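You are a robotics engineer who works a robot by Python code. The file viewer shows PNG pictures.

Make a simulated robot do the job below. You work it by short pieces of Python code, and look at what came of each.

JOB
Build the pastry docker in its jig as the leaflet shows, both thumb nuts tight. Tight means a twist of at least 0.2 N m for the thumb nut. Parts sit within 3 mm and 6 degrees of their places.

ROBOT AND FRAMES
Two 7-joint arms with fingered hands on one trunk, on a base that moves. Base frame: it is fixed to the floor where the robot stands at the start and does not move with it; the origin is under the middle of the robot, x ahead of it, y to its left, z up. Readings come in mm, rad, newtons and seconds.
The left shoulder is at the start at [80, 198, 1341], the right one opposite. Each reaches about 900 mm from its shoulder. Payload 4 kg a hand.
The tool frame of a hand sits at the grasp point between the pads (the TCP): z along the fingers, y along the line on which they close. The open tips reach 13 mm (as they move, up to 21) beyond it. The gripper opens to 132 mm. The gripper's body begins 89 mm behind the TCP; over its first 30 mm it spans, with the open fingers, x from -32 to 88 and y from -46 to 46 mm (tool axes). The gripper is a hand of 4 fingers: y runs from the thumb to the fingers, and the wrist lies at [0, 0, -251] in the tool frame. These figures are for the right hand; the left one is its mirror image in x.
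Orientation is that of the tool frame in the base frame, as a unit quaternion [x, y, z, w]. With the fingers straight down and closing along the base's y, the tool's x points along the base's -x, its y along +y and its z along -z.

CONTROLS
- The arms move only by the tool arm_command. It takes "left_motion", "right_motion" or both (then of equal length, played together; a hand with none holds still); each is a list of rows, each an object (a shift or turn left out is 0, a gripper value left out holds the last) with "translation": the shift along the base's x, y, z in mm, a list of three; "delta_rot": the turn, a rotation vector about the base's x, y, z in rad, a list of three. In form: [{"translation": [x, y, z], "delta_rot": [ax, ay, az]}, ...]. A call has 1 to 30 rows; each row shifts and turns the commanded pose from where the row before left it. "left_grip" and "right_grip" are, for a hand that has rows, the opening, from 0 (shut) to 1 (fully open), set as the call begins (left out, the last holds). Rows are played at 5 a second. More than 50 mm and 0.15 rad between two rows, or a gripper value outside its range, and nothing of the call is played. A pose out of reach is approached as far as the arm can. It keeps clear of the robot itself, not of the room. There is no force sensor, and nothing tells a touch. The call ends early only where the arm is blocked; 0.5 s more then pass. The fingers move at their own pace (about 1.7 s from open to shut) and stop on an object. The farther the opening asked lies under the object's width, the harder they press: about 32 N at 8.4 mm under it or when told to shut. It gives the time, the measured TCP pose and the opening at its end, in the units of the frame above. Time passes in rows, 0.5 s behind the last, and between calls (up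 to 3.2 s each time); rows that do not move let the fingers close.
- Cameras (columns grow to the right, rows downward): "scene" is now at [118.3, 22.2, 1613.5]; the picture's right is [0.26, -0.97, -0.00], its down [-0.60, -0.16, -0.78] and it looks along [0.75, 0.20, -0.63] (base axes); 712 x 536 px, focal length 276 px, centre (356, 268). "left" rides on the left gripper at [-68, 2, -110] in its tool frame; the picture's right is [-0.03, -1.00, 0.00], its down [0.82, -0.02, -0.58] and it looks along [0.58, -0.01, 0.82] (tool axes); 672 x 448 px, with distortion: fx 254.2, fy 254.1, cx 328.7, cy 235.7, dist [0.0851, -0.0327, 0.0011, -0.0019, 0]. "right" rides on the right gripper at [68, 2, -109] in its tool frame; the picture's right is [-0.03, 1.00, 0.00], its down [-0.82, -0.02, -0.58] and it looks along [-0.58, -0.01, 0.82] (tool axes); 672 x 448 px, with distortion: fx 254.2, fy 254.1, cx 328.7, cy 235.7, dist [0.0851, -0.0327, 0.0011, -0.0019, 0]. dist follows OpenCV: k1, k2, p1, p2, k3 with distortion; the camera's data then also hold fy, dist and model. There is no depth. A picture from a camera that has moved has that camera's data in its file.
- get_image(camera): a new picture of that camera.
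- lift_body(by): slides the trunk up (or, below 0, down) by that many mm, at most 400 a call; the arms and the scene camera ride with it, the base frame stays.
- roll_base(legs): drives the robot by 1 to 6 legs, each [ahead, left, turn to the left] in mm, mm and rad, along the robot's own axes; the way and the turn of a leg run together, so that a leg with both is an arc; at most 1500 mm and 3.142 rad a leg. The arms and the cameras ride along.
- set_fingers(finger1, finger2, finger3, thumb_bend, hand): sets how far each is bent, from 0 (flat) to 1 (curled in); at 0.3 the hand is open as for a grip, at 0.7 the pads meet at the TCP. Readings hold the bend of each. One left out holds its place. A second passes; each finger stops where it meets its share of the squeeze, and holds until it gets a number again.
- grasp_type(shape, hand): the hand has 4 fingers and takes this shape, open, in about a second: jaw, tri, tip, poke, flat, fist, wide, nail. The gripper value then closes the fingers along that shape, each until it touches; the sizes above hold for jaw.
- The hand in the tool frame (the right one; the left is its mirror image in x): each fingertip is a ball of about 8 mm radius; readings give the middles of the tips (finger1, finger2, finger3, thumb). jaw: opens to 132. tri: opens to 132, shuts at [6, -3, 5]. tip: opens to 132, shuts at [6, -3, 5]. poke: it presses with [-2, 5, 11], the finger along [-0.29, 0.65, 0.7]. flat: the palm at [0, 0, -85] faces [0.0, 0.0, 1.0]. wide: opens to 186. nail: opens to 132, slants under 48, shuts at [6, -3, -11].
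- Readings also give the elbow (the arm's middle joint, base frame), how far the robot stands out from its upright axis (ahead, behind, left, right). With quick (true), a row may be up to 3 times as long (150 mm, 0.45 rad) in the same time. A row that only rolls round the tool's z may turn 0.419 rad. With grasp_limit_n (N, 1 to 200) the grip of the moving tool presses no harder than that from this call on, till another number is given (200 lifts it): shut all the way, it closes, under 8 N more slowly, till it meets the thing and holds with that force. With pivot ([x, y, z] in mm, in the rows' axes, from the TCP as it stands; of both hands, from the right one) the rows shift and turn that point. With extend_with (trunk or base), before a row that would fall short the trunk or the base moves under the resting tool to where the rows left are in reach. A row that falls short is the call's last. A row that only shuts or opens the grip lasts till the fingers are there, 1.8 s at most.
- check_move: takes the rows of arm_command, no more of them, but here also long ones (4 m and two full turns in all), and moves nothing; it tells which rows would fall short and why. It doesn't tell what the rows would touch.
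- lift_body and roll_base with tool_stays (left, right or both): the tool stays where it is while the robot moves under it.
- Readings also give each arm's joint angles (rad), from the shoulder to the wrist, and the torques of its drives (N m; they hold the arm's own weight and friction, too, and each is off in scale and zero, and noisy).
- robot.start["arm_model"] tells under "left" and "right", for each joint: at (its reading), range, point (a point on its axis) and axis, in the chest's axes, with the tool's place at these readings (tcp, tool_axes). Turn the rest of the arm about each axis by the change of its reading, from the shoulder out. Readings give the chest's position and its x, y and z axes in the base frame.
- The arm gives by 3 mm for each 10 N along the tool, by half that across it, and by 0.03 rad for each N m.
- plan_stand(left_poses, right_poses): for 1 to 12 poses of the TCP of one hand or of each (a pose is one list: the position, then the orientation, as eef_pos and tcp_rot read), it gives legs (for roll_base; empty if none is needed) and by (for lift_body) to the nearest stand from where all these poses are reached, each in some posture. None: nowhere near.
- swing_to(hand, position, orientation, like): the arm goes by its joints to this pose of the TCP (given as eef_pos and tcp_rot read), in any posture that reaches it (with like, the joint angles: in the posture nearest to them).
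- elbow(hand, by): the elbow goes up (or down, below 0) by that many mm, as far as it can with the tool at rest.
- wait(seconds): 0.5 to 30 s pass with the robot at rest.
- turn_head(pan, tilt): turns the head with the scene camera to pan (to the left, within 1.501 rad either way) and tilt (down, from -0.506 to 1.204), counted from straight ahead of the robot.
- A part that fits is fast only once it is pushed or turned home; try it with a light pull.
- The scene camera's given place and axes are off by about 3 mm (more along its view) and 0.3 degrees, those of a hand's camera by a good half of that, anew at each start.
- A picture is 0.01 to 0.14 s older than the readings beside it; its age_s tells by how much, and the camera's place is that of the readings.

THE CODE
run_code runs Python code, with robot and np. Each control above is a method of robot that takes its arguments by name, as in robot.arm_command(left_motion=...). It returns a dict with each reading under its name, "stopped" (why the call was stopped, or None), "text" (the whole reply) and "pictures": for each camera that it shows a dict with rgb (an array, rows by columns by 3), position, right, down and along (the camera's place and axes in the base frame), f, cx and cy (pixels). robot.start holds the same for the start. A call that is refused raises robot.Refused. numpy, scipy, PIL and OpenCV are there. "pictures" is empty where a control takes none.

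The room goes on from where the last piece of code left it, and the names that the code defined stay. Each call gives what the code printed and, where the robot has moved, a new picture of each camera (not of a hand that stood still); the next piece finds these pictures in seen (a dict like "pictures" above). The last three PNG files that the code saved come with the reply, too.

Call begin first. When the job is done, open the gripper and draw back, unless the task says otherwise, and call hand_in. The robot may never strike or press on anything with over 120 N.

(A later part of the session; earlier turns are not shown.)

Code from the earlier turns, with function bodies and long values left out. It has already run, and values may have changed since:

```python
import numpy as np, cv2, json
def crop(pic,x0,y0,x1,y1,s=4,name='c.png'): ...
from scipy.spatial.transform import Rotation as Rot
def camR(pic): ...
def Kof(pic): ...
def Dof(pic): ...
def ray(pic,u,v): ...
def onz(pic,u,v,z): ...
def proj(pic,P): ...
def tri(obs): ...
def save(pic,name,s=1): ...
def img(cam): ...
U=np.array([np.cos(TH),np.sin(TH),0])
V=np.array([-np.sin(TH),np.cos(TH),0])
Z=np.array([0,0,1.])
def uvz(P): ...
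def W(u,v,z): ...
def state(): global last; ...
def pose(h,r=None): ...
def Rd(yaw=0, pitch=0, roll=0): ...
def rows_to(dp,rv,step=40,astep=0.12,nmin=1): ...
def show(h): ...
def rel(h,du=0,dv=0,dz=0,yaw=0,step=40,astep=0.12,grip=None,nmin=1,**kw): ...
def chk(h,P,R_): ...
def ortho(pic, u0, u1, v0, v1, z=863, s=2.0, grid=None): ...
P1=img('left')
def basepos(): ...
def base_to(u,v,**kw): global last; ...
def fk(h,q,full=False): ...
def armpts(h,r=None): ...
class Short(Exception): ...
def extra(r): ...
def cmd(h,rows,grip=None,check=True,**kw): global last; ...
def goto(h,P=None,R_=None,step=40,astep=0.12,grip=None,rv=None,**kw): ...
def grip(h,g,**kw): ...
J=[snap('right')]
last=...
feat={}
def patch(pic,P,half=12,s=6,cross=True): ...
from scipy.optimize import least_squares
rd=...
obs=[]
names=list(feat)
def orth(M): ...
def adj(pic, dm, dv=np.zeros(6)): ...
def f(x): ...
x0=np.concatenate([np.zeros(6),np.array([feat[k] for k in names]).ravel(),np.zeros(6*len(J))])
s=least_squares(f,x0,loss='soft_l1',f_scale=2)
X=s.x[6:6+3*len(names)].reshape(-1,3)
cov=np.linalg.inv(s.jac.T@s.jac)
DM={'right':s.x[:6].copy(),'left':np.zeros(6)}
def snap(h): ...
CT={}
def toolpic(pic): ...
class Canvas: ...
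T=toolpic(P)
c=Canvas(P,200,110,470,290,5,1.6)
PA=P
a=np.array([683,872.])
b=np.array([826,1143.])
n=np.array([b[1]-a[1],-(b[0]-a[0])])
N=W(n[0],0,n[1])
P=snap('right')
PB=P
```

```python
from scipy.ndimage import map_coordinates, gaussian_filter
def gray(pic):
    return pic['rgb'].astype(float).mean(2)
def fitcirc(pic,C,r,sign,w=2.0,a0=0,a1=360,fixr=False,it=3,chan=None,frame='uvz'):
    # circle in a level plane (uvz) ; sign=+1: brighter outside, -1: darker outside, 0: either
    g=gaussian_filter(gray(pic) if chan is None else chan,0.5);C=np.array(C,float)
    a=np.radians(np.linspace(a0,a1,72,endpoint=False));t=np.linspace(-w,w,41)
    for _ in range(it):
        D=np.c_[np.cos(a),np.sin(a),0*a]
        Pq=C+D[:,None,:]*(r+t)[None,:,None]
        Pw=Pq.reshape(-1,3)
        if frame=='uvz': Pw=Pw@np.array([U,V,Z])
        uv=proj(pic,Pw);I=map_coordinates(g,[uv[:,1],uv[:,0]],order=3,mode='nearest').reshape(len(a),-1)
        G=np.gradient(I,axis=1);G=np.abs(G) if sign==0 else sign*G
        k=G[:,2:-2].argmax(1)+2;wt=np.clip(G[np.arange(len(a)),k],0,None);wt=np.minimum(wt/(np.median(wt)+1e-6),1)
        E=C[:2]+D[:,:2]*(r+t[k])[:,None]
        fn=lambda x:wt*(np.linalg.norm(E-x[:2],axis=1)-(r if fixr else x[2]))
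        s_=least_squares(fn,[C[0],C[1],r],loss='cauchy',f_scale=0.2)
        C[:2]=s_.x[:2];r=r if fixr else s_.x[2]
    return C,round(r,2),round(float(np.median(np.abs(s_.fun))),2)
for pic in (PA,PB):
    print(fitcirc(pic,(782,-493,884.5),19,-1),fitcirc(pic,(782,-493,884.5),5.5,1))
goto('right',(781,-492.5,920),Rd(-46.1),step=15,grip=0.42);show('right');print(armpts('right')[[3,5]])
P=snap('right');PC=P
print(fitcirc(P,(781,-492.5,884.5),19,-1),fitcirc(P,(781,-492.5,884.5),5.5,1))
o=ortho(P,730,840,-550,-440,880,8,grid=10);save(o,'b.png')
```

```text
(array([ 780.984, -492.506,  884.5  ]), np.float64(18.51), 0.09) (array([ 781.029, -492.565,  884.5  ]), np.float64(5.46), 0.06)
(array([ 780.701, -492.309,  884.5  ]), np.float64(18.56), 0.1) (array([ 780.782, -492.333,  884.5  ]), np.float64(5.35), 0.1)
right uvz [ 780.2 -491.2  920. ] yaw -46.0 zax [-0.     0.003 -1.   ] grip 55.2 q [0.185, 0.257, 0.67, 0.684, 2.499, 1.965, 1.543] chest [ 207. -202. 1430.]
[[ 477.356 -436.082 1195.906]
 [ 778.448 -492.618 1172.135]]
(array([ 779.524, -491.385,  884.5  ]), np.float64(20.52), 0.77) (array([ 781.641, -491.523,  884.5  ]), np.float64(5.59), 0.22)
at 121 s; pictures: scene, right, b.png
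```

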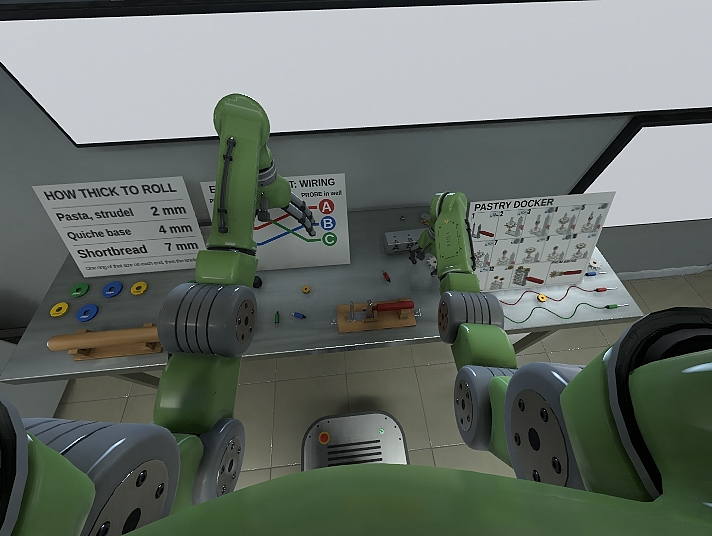

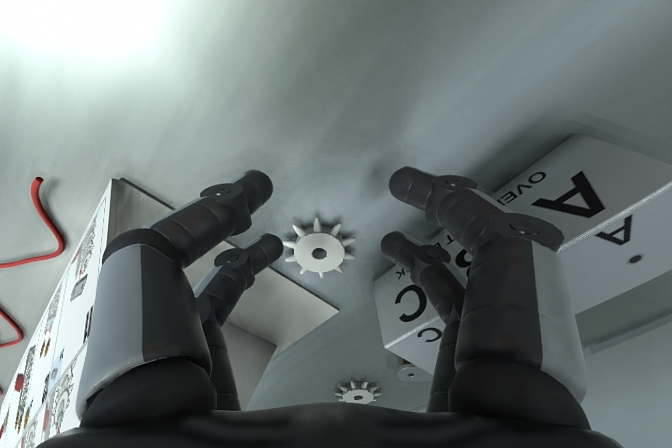

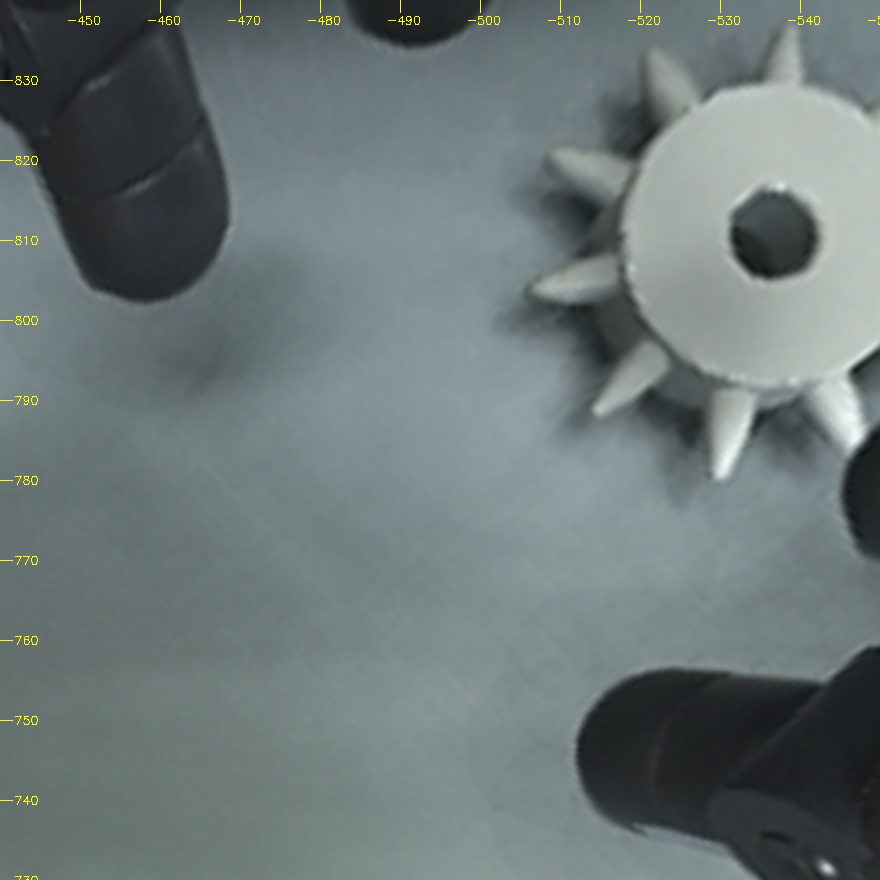

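```python
print('tent corner',uvz(onz(PC,338,312,874)),'front',uvz(onz(PC,120,178,874)),'block foot',uvz(onz(PC,374,280,874)))
Sx=img('scene');c=Canvas(Sx,380,210,480,310,10,1.3)
c.circ(W(781,-492.5,884),19);c.circ(W(808,-535,884),19,(0,0,255));c.save('a.png')
P=snap('right');print(fitcirc(P,(808,-534.5,884.5),19,-1,3),fitcirc(P,(808,-534.5,884.5),5.5,1,3))
save(ortho(P,700,900,-620,-420,880,4,grid=20),'b.png')
print(last['text'])
```

```text
tent corner [ 873.51  -581.344  874.   ] front [ 683.089 -578.134  874.   ] block foot [ 867.12  -530.667  874.   ]
(array([ 808.227, -533.96 ,  884.5  ]), np.float64(18.42), 0.1) (array([ 808.296, -533.871,  884.5  ]), np.float64(5.38), 0.11)
t: 120.8
left_eef_pos: [666.6, 359.2, 1174.2]
left_tcp_rot: [0.956, 0.293, -0.001, 0.0]
left_grip_width: 131.8
left_shape: jaw
left_bend: [0.3, 0.3, 0.3, 0.3]
left_fingertips: [[-18.7, 74.0, 4.7], [18.0, 74.0, 5.4], [18.1, -74.2, 5.4], [-18.2, -74.5, 4.6]]
left_joint angles: [-0.15, 0.133, 1.564, 0.342, 1.218, -2.777, -0.202]
left_joint torques: [-0.66, 11.9, 13.22, 5.1, 0.02, -0.16, -0.23]
left_elbow: [404.0, 233.9, 1320.3]
right_eef_pos: [921.5, 29.6, 920.0]
right_tcp_rot: [0.104, 0.995, 0.001, -0.001]
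right_grip_width: 55.2
right_shape: jaw
right_bend: [0.53, 0.54, 0.54, 0.53]
right_fingertips: [[18.3, 35.8, 5.5], [-18.4, 34.9, 5.0], [-17.1, -34.1, 5.2], [17.5, -35.4, 4.1]]
right_joint angles: [0.185, 0.257, 0.67, 0.684, 2.499, 1.965, 1.543]
right_joint torques: [-1.52, 11.82, 10.08, 11.84, -0.02, -0.07, -0.1]
right_elbow: [639.2, -94.3, 1195.6]
right joints allow a turn about the tool's z of: [1.396, -4.712]
trunk travel left (down, up): [-838.0, 2.0]
robot x, y, heading: [281.3, -51.1, 0.595]
stands out: [648.0, 275.0, 275.0, 358.0]
chest position: [284.3, -51.9, 1430.2]
chest axes: [[0.829, 0.5593, -0.0031], [-0.5593, 0.829, 0.0005], [0.0029, 0.0013, 1.0]]
head pan, tilt: [-0.098, 0.998]
at 121 s; pictures: a.png, b.png
```

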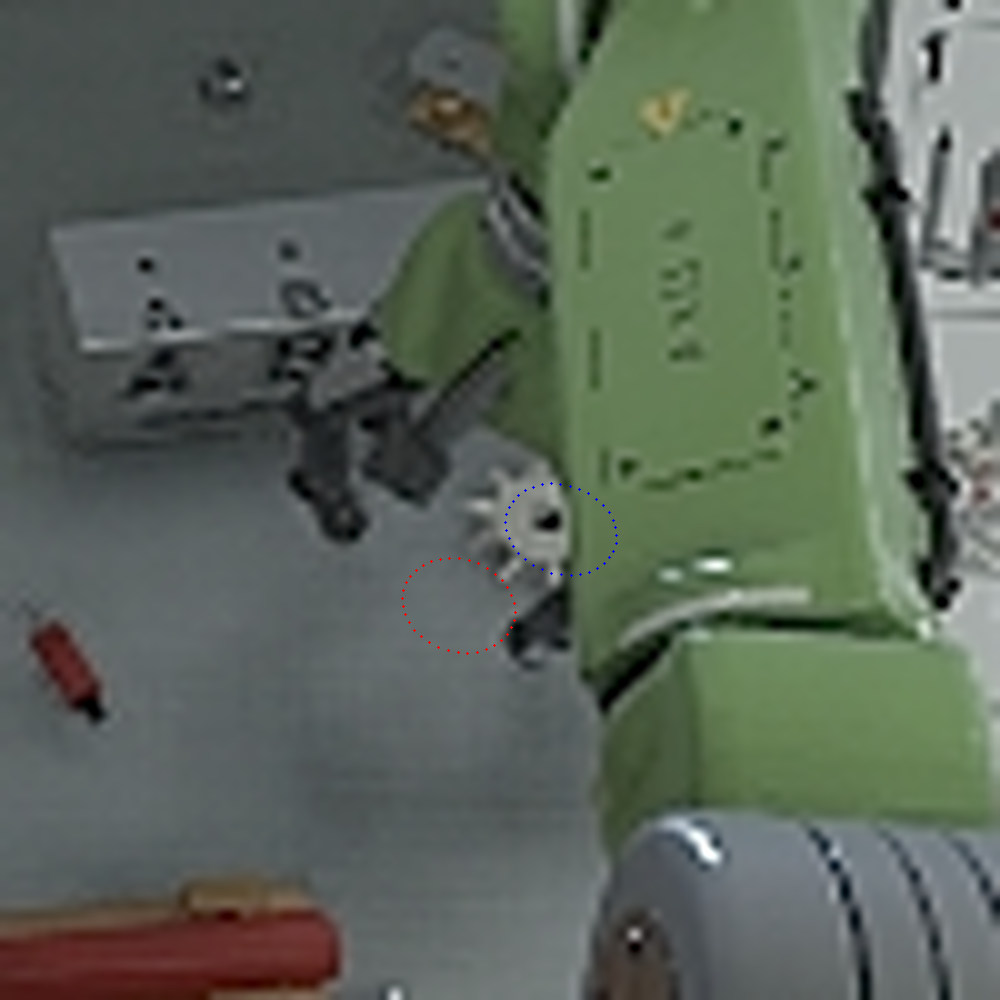

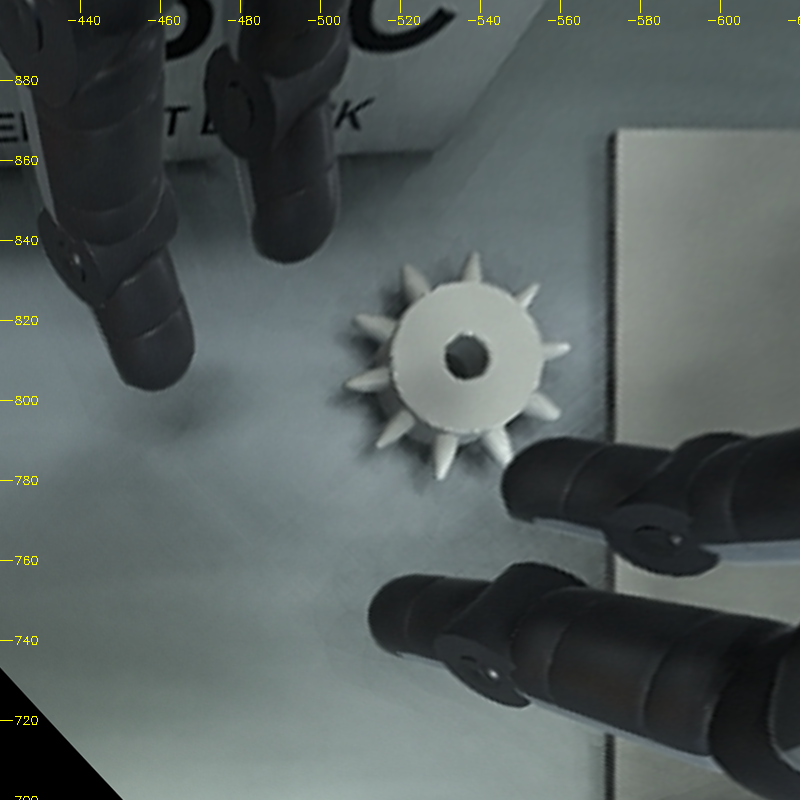

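```python
def ydir(y): return np.array([np.cos(np.radians(y)),np.sin(np.radians(y)),0])  # the way the right camera looks (= -tool x)
grip('right',0.03)
Wc=np.array([808.2,-533.9,0]);T0=Wc-28*ydir(-55)
goto('right',(T0[0],T0[1],906),Rd(-55),step=8);last=robot.wait(seconds=0.5);show('right');print(last['right_fingertips'],last['right_joint torques'])
P=snap('right')
save(ortho(P,740,870,-600,-470,884.5,7,grid=10),'b.png')
crop(img('scene'),380,150,520,310,6,'a.png')
```

```text
right uvz [ 793.9 -512.   903.1] yaw -55.2 zax [-0.003 -0.003 -1.   ] grip 4.6 q [0.216, 0.375, 0.539, 0.628, 2.541, 1.873, 1.721] chest [ 206. -202. 1430.]
[[18.6, 10.3, 4.3], [-18.6, 9.6, 5.0], [-17.6, -10.5, 5.3], [17.9, -10.0, 5.2]] [-2.13, 12.87, 9.56, 10.12, -0.15, -0.02, -0.08]
at 125 s; pictures: scene, right, b.png, a.png
```

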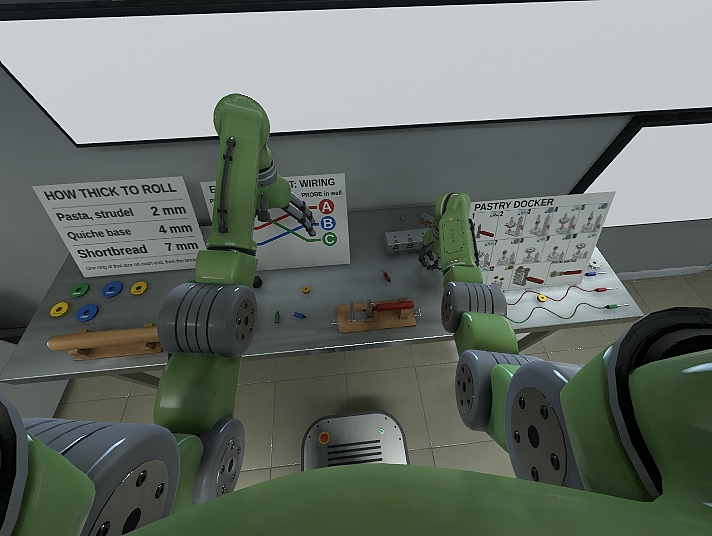

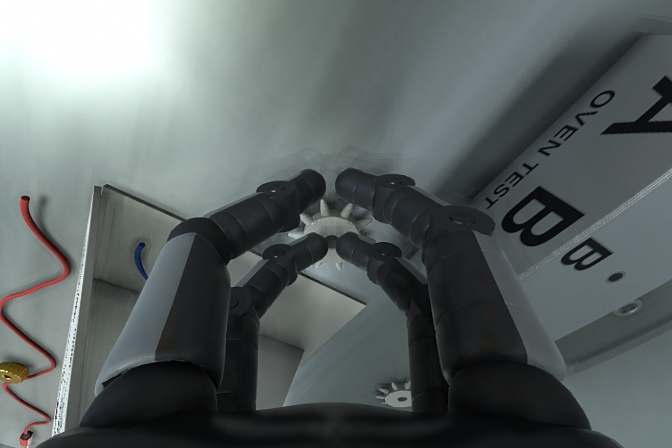

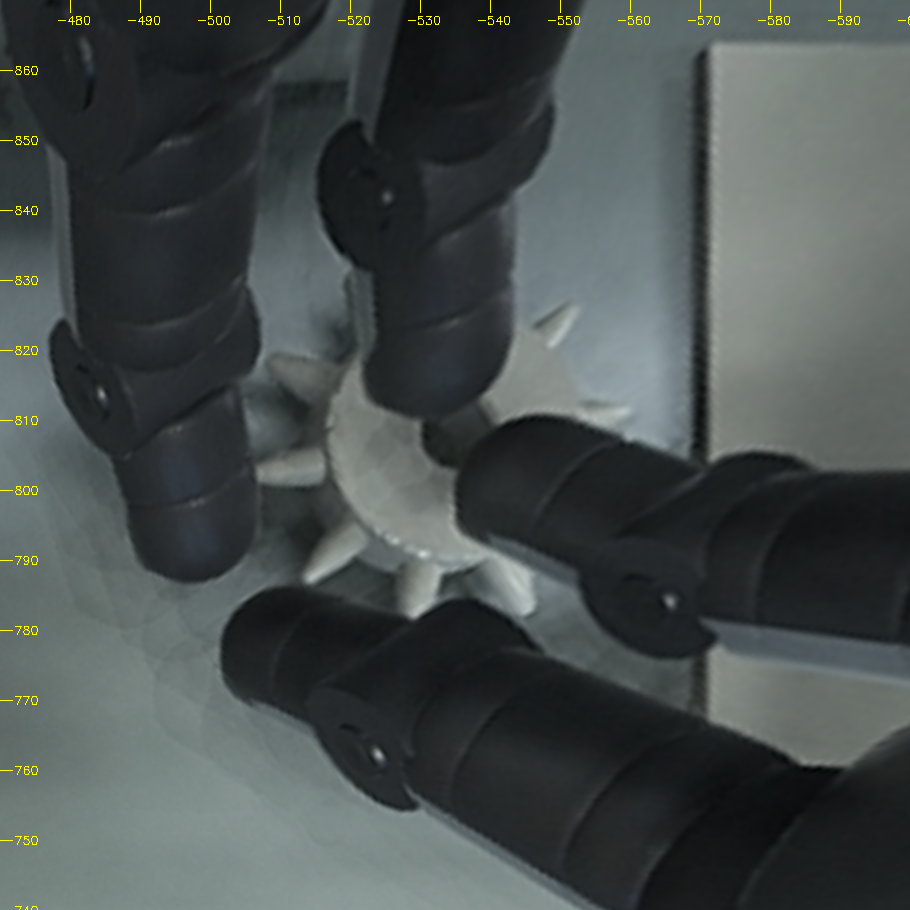

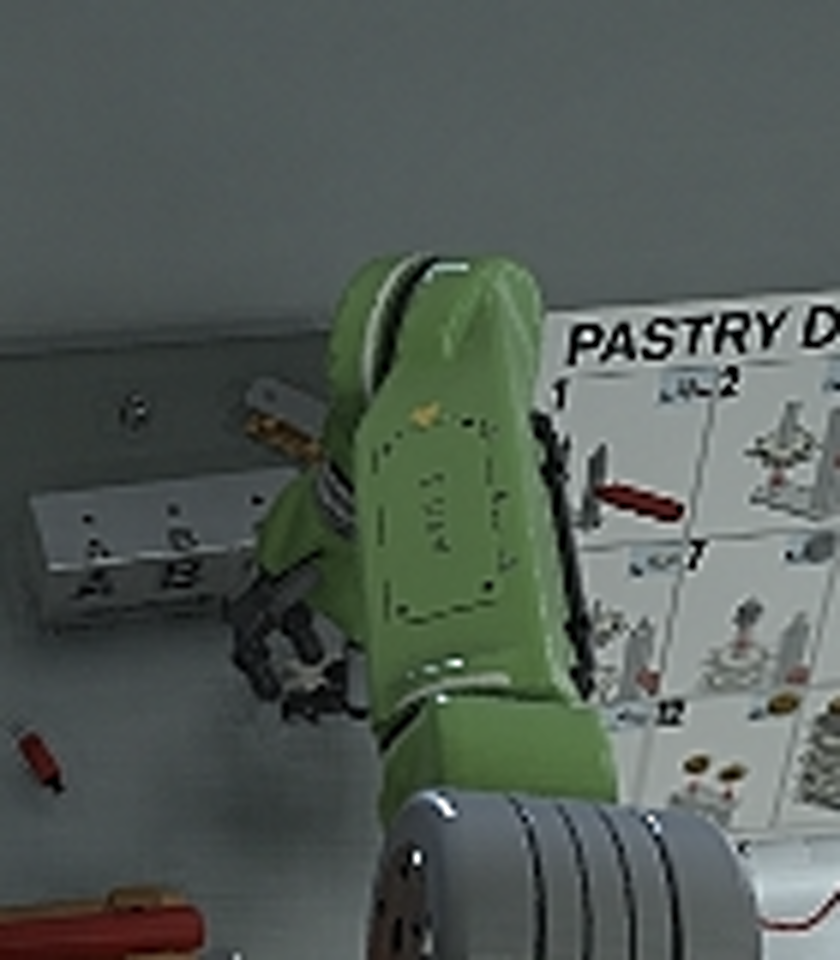

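```python
def step(h,du=0,dv=0,dz=0,n=1,yaw=0,**kw):
    return cmd(h,rows_to(W(du,dv,dz),[0,0,np.radians(yaw)],40,0.12,n),check=False,**kw)
def rd(h):
    p_,R_=pose(h);print(uvz(p_).round(1),'tq',last[h+'_joint torques'],'w',last[h+'_grip_width'],'tips',np.array(last[h+'_fingertips'])[:,1:].ravel().round(1).tolist())
ims=[]
for dz in (-3,-1.5,-1.5,-1.5):
    step('right',dz=dz);rd('right');ims.append(snap('right'))
save(np.vstack([np.hstack([Canvas(ims[i+j],260,150,400,290,5,1.6).im for j in (0,1)]) for i in (0,2)]),'a.png')
```

```text
[ 793.5 -512.3  900.4] tq [-1.48, 12.57, 9.64, 11.01, -0.12, -0.15, -0.11] w 4.6 tips [10.3, 4.3, 9.6, 5.0, -10.5, 5.3, -10.0, 5.2]
[ 793.4 -511.5  898.8] tq [-1.06, 12.55, 9.89, 12.22, -0.05, -0.23, -0.13] w 4.6 tips [10.3, 4.3, 9.6, 5.0, -10.5, 5.3, -10.0, 5.2]
[ 793.5 -512.5  897.2] tq [-1.48, 12.95, 10.12, 11.53, -0.36, -0.06, -0.18] w 4.6 tips [10.3, 4.3, 9.6, 5.0, -10.5, 5.3, -10.0, 5.2]
[ 794.8 -512.   896.7] tq [-1.15, 12.76, 9.43, 11.49, -0.03, -0.09, 0.0] w 4.6 tips [10.3, 4.3, 9.6, 5.0, -10.5, 5.3, -10.0, 5.2]
at 127 s; pictures: scene, right, a.png
```

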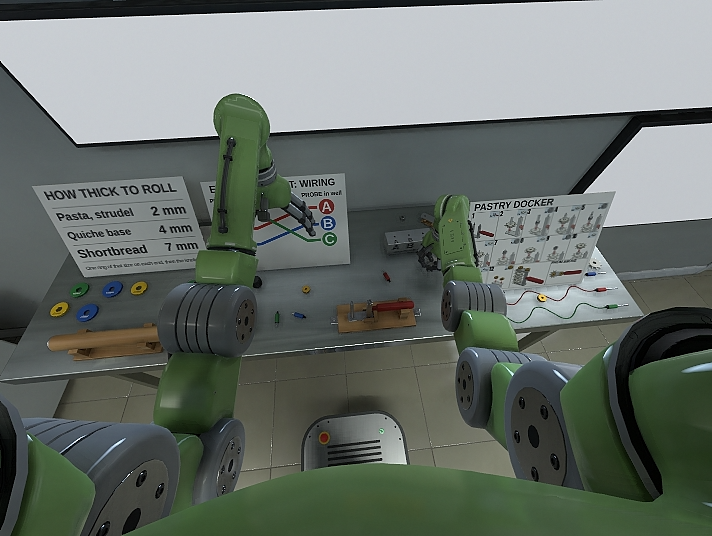

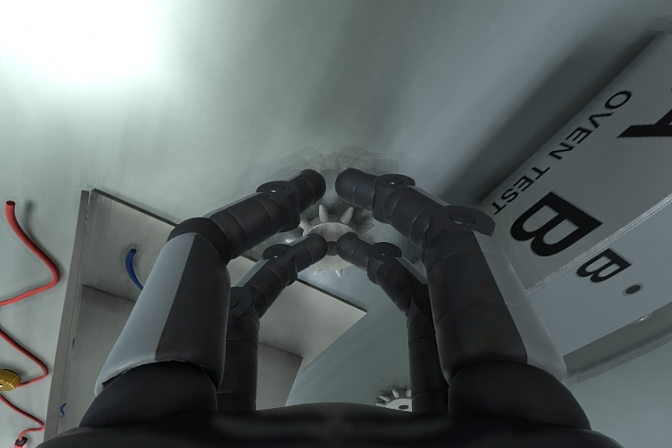

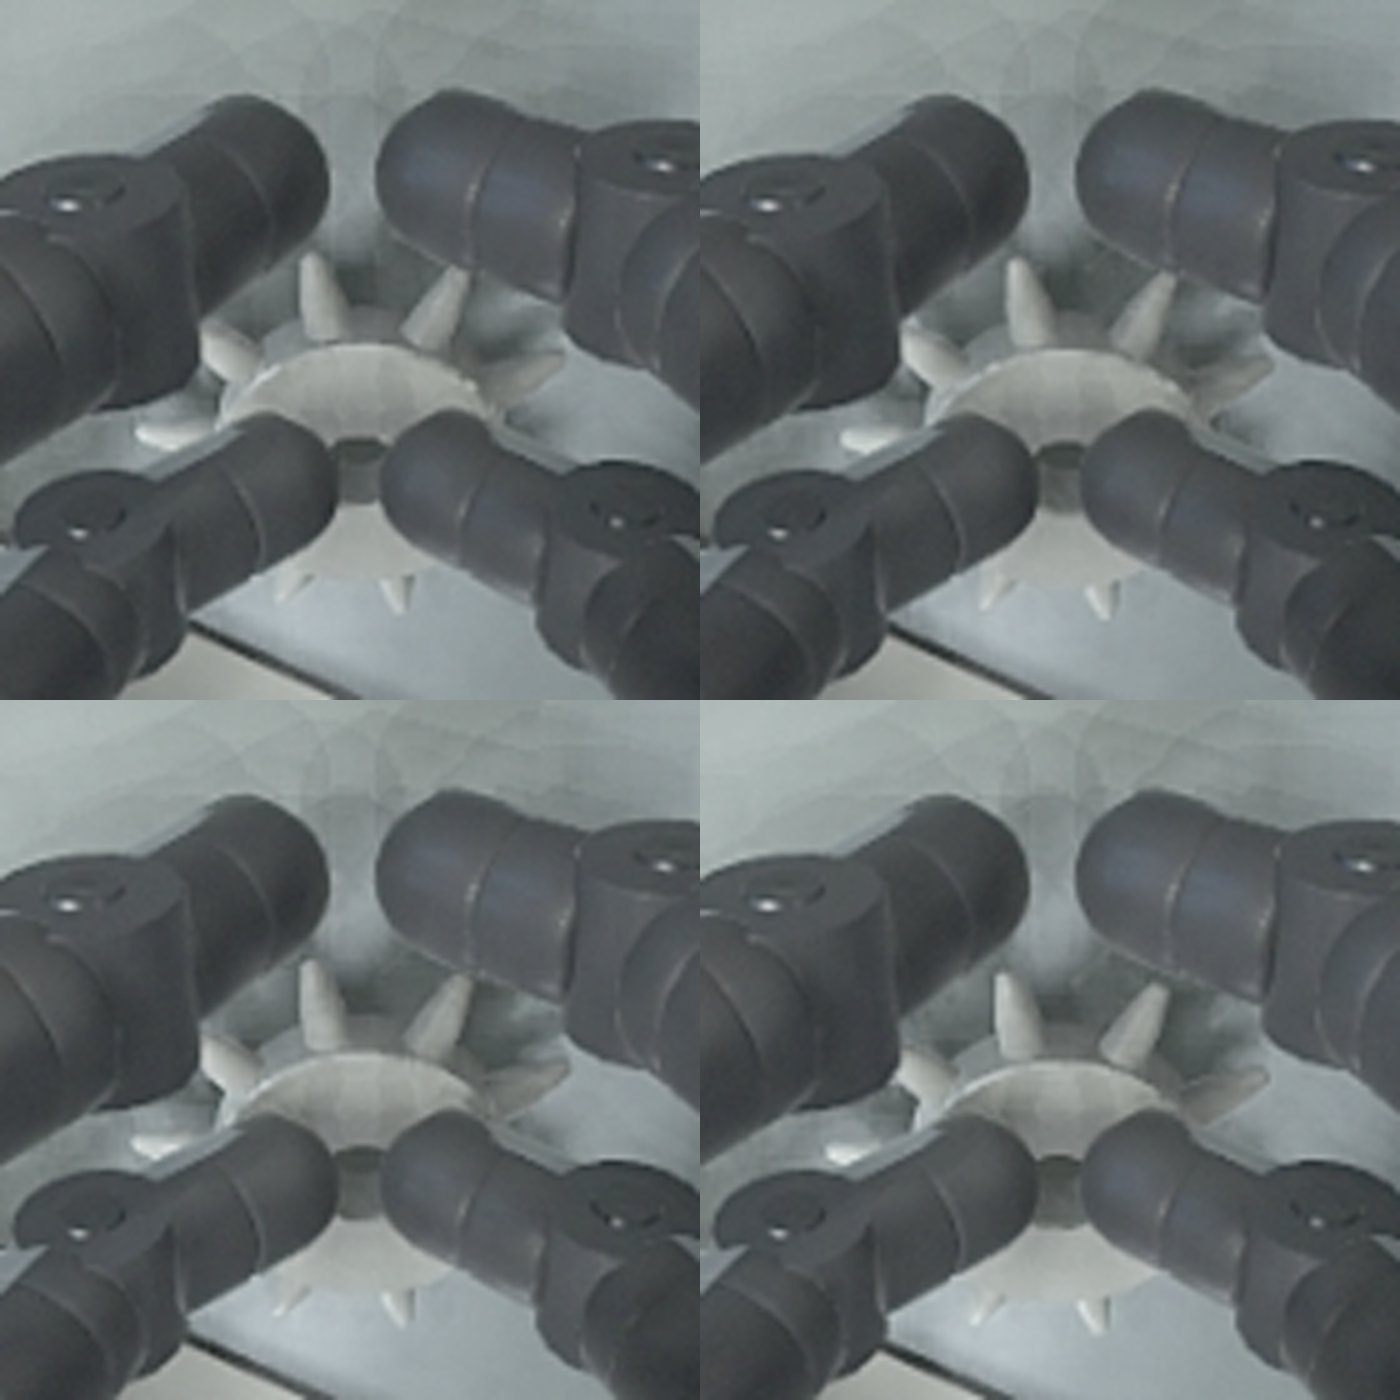

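```python
ims=[ims[-1]]
for dz in (-1.5,-1.5):
    step('right',dz=dz);rd('right');ims.append(snap('right'))
d=-5*ydir(-55);step('right',d[0],d[1],n=2);rd('right');ims.append(snap('right'))
save(np.vstack([np.hstack([Canvas(ims[i+j],260,150,400,290,5,1.6).im for j in (0,1)]) for i in (0,2)]),'a.png')
```

```text
[ 794.1 -511.3  895.6] tq [-1.66, 13.01, 9.61, 10.72, -0.08, -0.04, -0.02] w 4.6 tips [10.3, 4.3, 9.6, 5.0, -10.5, 5.3, -10.0, 5.2]
[ 794.5 -511.2  893.9] tq [-1.9, 12.2, 8.86, 10.26, 0.06, -0.11, -0.03] w 4.6 tips [10.3, 4.3, 9.6, 5.0, -10.5, 5.3, -10.0, 5.2]
[ 791.4 -507.8  894.7] tq [-1.37, 12.76, 9.43, 11.07, -0.15, -0.08, -0.12] w 4.6 tips [10.3, 4.3, 9.6, 5.0, -10.5, 5.3, -10.0, 5.2]
at 129 s; pictures: scene, right, a.png
```

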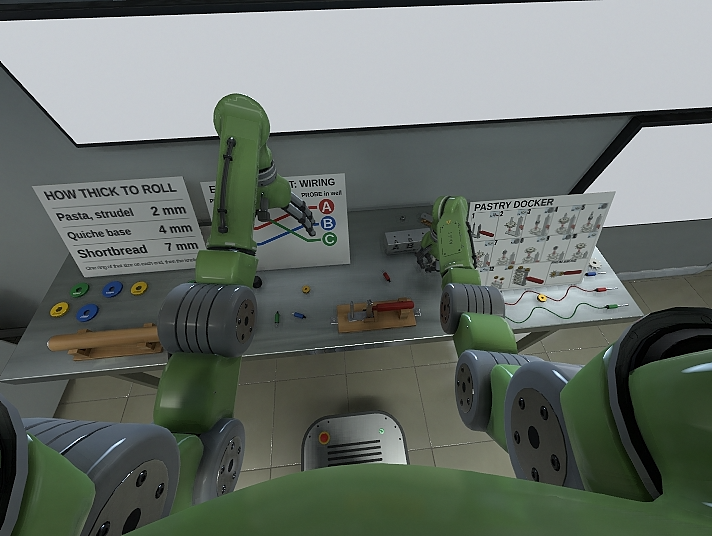

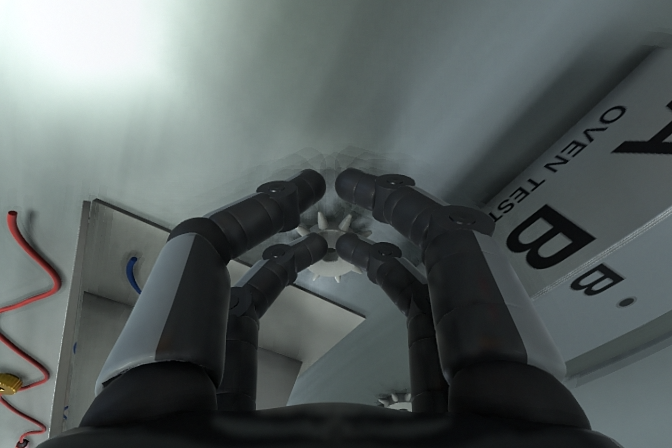

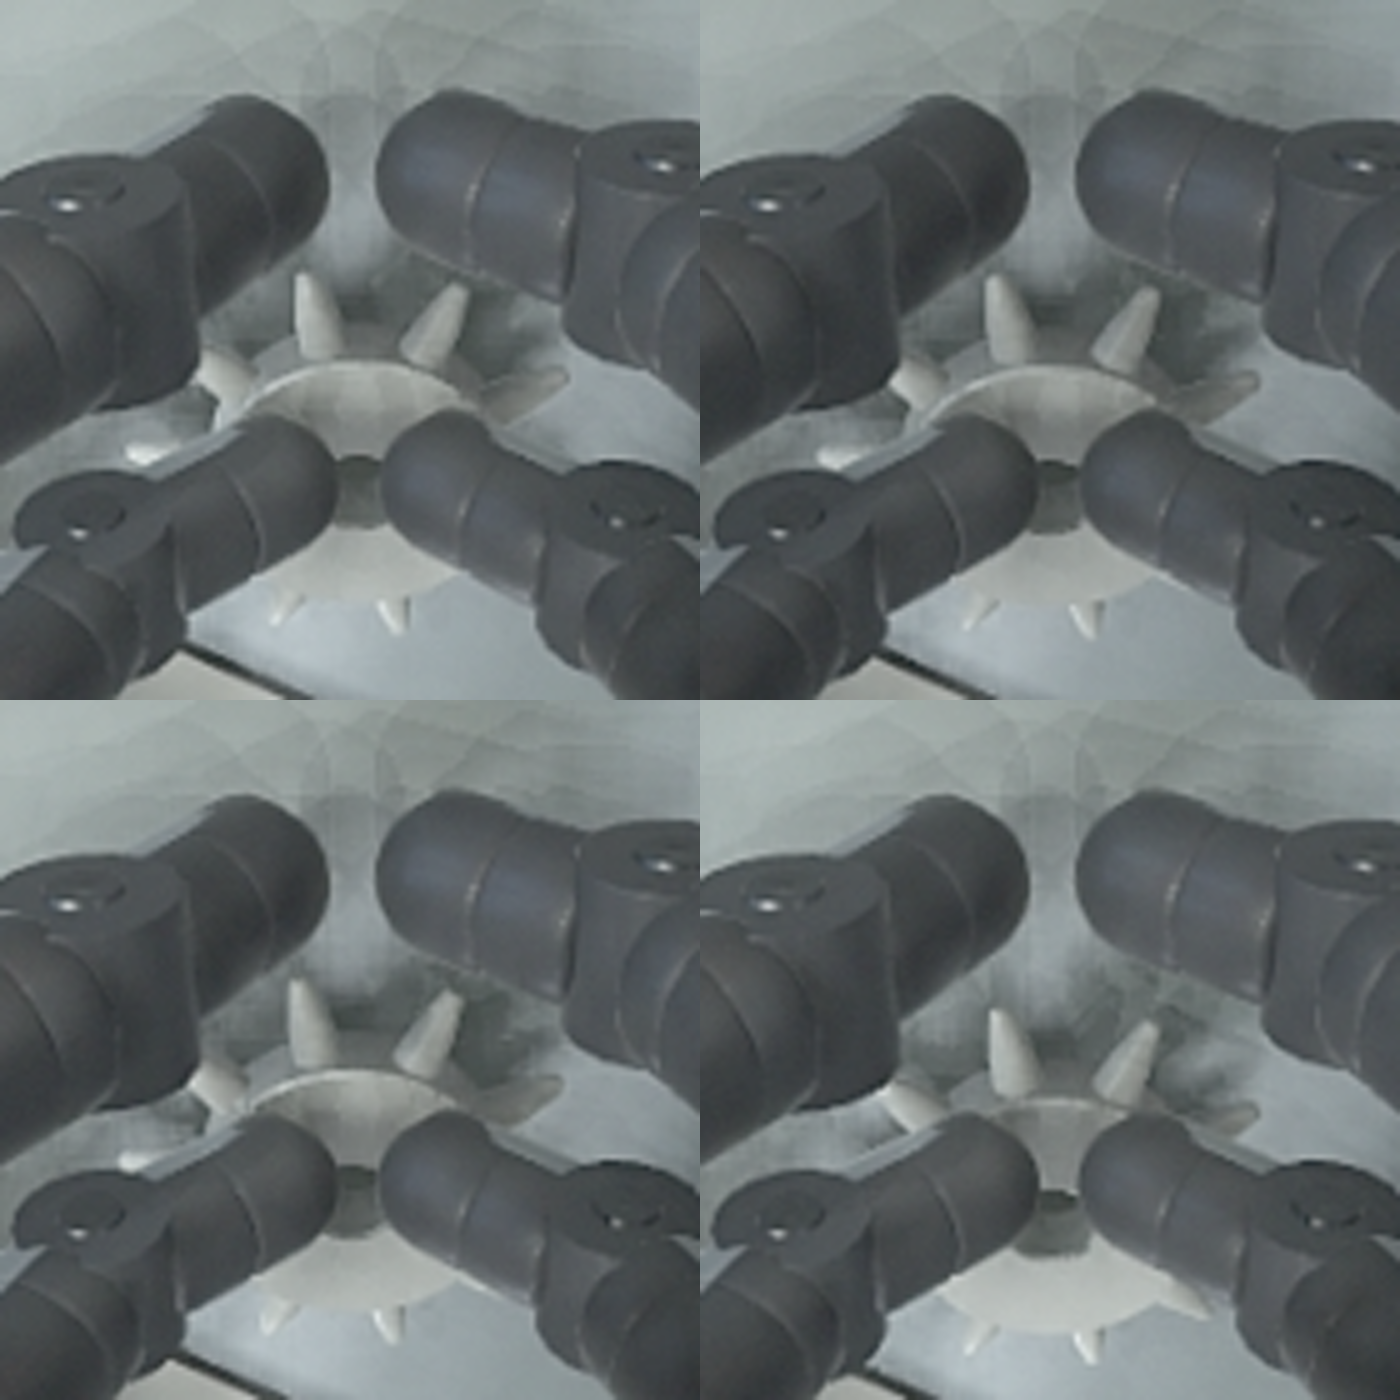

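```python
d=6*ydir(-55);step('right',d[0],d[1],n=2);rd('right');ims=[snap('right')]
for dz in (-1.5,-1.5,-1.5):
    step('right',dz=dz);rd('right');ims.append(snap('right'));print(uvz(ims[-1]['position']))
save(np.vstack([np.hstack([Canvas(ims[i+j],260,150,400,290,5,1.6).im for j in (0,1)]) for i in (0,2)]),'a.png')
```

```text
[ 795.6 -513.5  894.2] tq [-1.75, 13.36, 9.17, 10.59, -0.18, -0.13, 0.03] w 5.0 tips [10.3, 4.3, 9.6, 5.0, -10.5, 5.3, -10.0, 5.2]
[ 796.3 -513.4  893.9] tq [-1.05, 11.11, 8.33, 8.82, -0.1, -0.03, 0.0] w 4.8 tips [10.3, 4.3, 9.6, 5.0, -10.5, 5.3, -10.0, 5.2]
[ 756.792 -455.853 1004.011]
[ 796.  -513.1  892.9] tq [-1.5, 10.87, 8.37, 8.34, -0.24, -0.31, -0.04] w 4.9 tips [10.3, 4.3, 9.6, 5.0, -10.5, 5.3, -10.0, 5.2]
[ 756.931 -455.826 1003.71 ]
[ 796.3 -513.1  892.6] tq [-2.24, 9.77, 6.68, 7.93, 0.01, 0.01, -0.05] w 5.0 tips [10.3, 4.3, 9.1, 5.0, -10.5, 5.3, -10.0, 5.2]
[ 757.645 -456.911 1002.81 ]
at 131 s; pictures: scene, right, a.png
```

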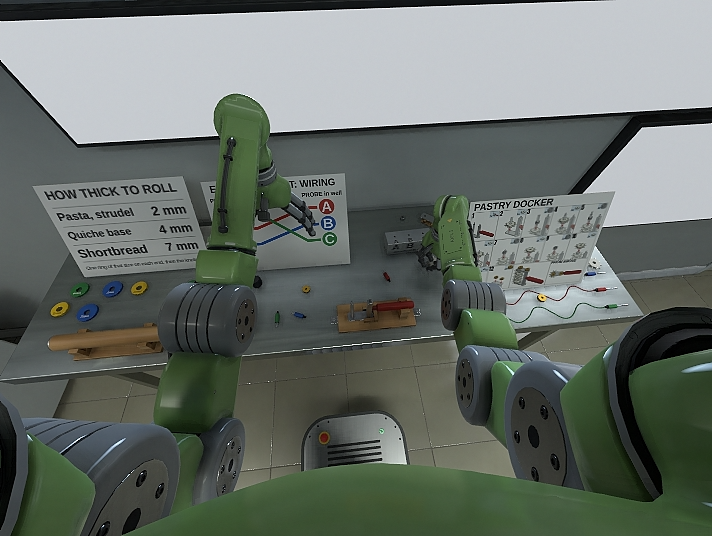

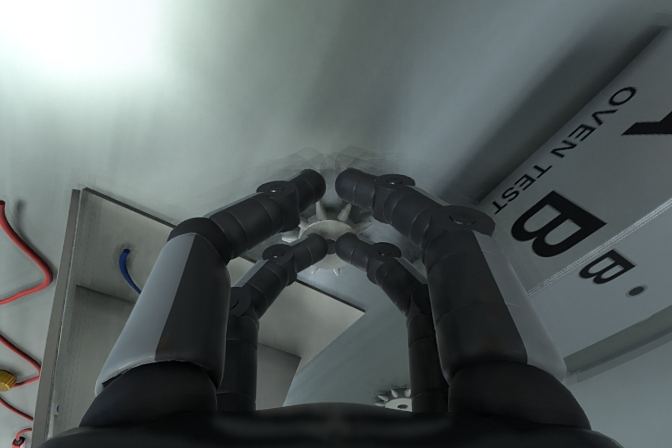

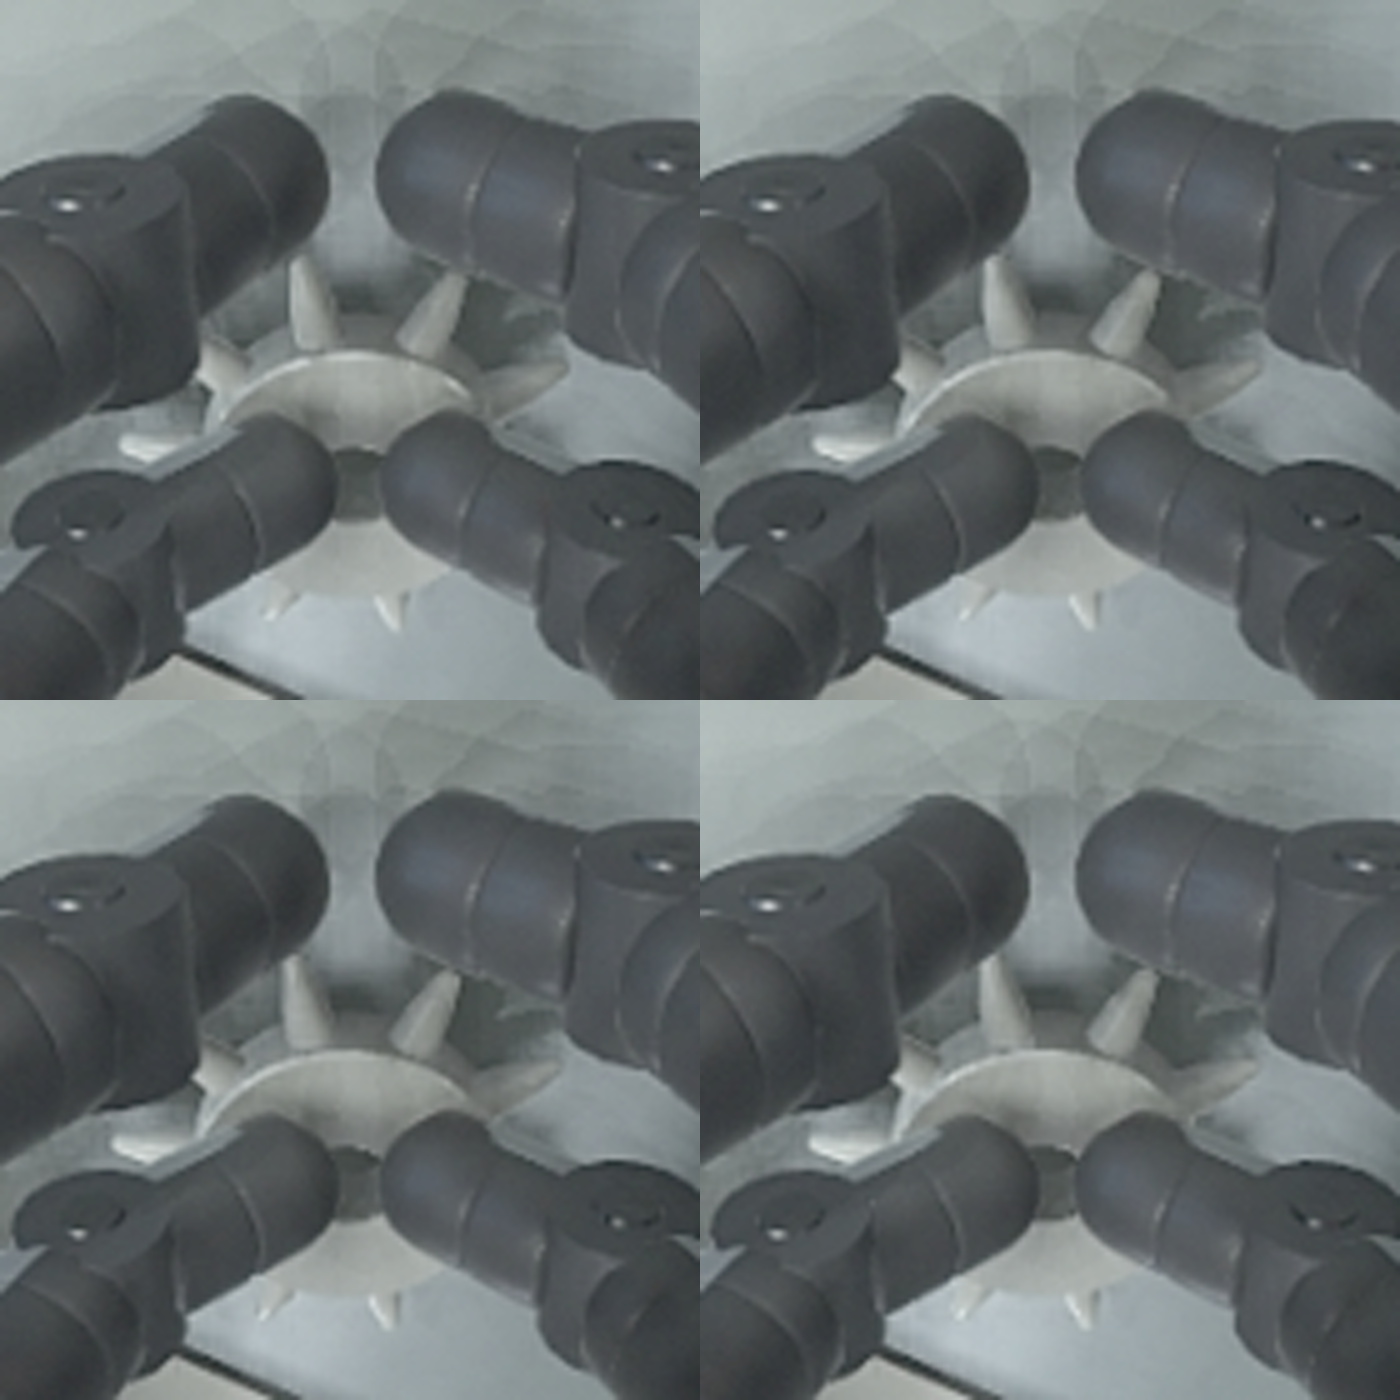

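```python
step('right',dz=0.7)
d=-20*ydir(-58);step('right',d[0],d[1],n=6);rd('right');ims=[snap('right')]
d=-42*ydir(-58);step('right',d[0],d[1],n=10);rd('right');ims.append(snap('right'))
save(np.hstack([Canvas(ims[j],260,150,400,290,5,1.6).im for j in (0,1)]),'a.png')
step('right',dz=30,n=4);grip('right',0.42);show('right')
P=snap('right');save(ortho(P,720,840,-540,-420,880,7,grid=10),'b.png')
```

```text
[ 785.8 -496.8  894.2] tq [-1.13, 10.44, 7.29, 7.58, 0.13, 0.25, -0.1] w 4.9 tips [10.3, 4.3, 9.8, 5.2, -10.5, 5.3, -10.0, 5.2]
[ 762.8 -460.9  889.6] tq [-0.77, 10.09, 9.24, 11.5, -0.21, -0.02, -0.1] w 4.6 tips [10.3, 4.3, 9.8, 5.2, -10.5, 5.3, -10.0, 5.2]
right uvz [ 762.3 -459.2  921.7] yaw -55.2 zax [-0.003 -0.003 -1.   ] grip 54.9 q [0.126, 0.141, 0.712, 0.808, 2.452, 2.044, 1.723] chest [ 206. -202. 1432.]
at 138 s; pictures: scene, right, a.png, b.png
```

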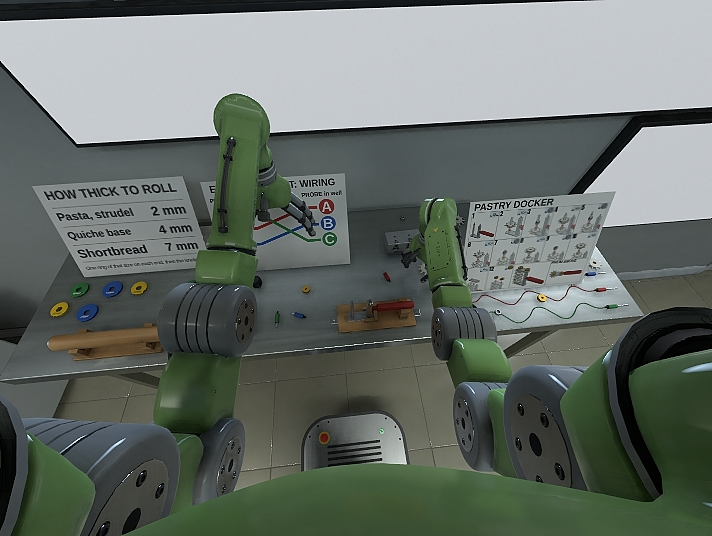

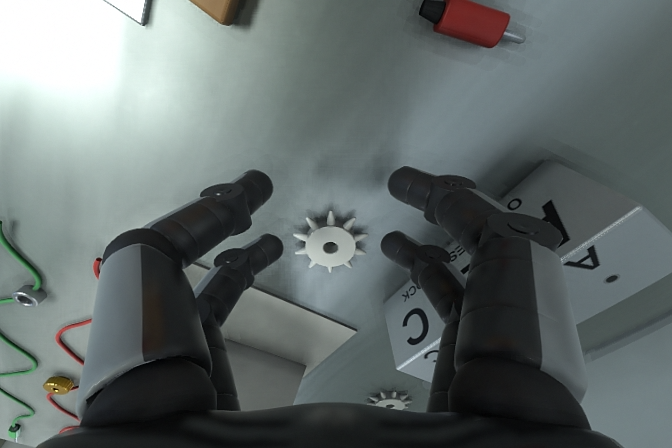

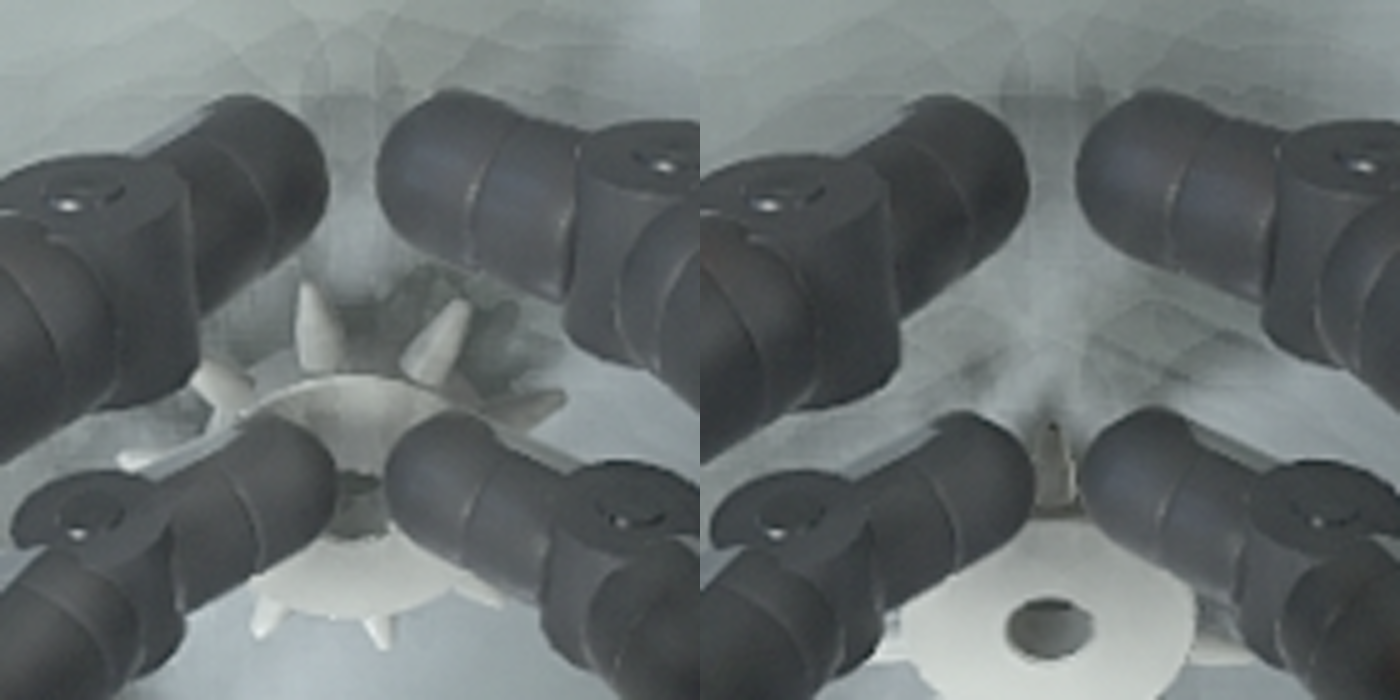

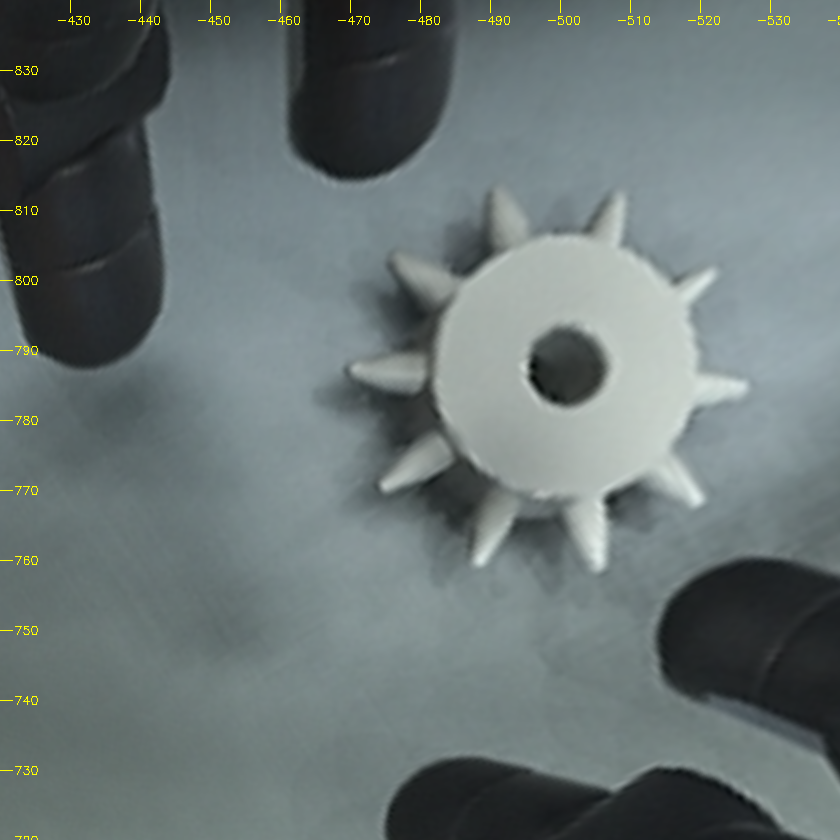

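```python
ZH=884.5  # hub top on the bench, camera-based
def fitwheel(pic,uv,z=ZH,w=3):
    C,r,e=fitcirc(pic,(uv[0],uv[1],z),18.5,-1,w,fixr=True)
    C,r,e=fitcirc(pic,C,18.5,-1,1.2)
    C2,r2,e2=fitcirc(pic,C,5.4,1,1.2)
    a=np.radians(np.arange(0,360,1.5));g=gray(pic);I=0
    for rr in (22,23.5,25):
        Pq=np.c_[C[0]+rr*np.cos(a),C[1]+rr*np.sin(a),0*a+z-4.7]@np.array([U,V,Z]);q=proj(pic,Pq)
        I=I+map_coordinates(g,[q[:,1],q[:,0]],order=1,mode='nearest')
    th=np.degrees(np.angle(np.sum(I*np.exp(10j*a))))/10   # spike direction from +u
    print('wheel',C.round(2),r,e,'hole',C2.round(2),r2,e2,'spike',round(th,1))
    return (C+C2)/2,th
def gapyaw(th,near):
    # tool x along a spike -> tool y along a gap
    return th+36*np.round((near-th)/36)
def settle(h,P,R_,tol=0.8,n=3,step=10):
    for i in range(n):
        p0,r0=pose(h)
        if i>0 and np.linalg.norm(W(*P)-p0)<tol and (R_*r0.inv()).magnitude()<0.008: break
        goto(h,P,R_,step=step)
    show(h)
C,th=fitwheel(P,(785.8,-498.3));y=gapyaw(th,-50);print(y)
settle('right',(C[0],C[1],905),Rd(y))
P=snap('right');C,th=fitwheel(P,C)
c=Canvas(P,230,130,430,290,6,1.5);c.circ(W(*C),18.5);c.save('a.png')
```

```text
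wheel [ 785.56 -497.91  884.5 ] 18.36 0.07 hole [ 785.65 -498.1   884.5 ] 5.43 0.06 spike 14.4
-57.62987752745377
right uvz [ 785.7 -498.8  903.3] yaw -57.8 zax [ 0.007 -0.01  -1.   ] grip 55.4 q [0.194, 0.307, 0.564, 0.71, 2.522, 1.908, 1.773] chest [ 206. -202. 1431.]
wheel [ 786.28 -498.01  884.5 ] 18.11 0.08 hole [ 786.3  -498.09  884.5 ] 5.36 0.11 spike 14.1
at 141 s; pictures: scene, right, a.png
```

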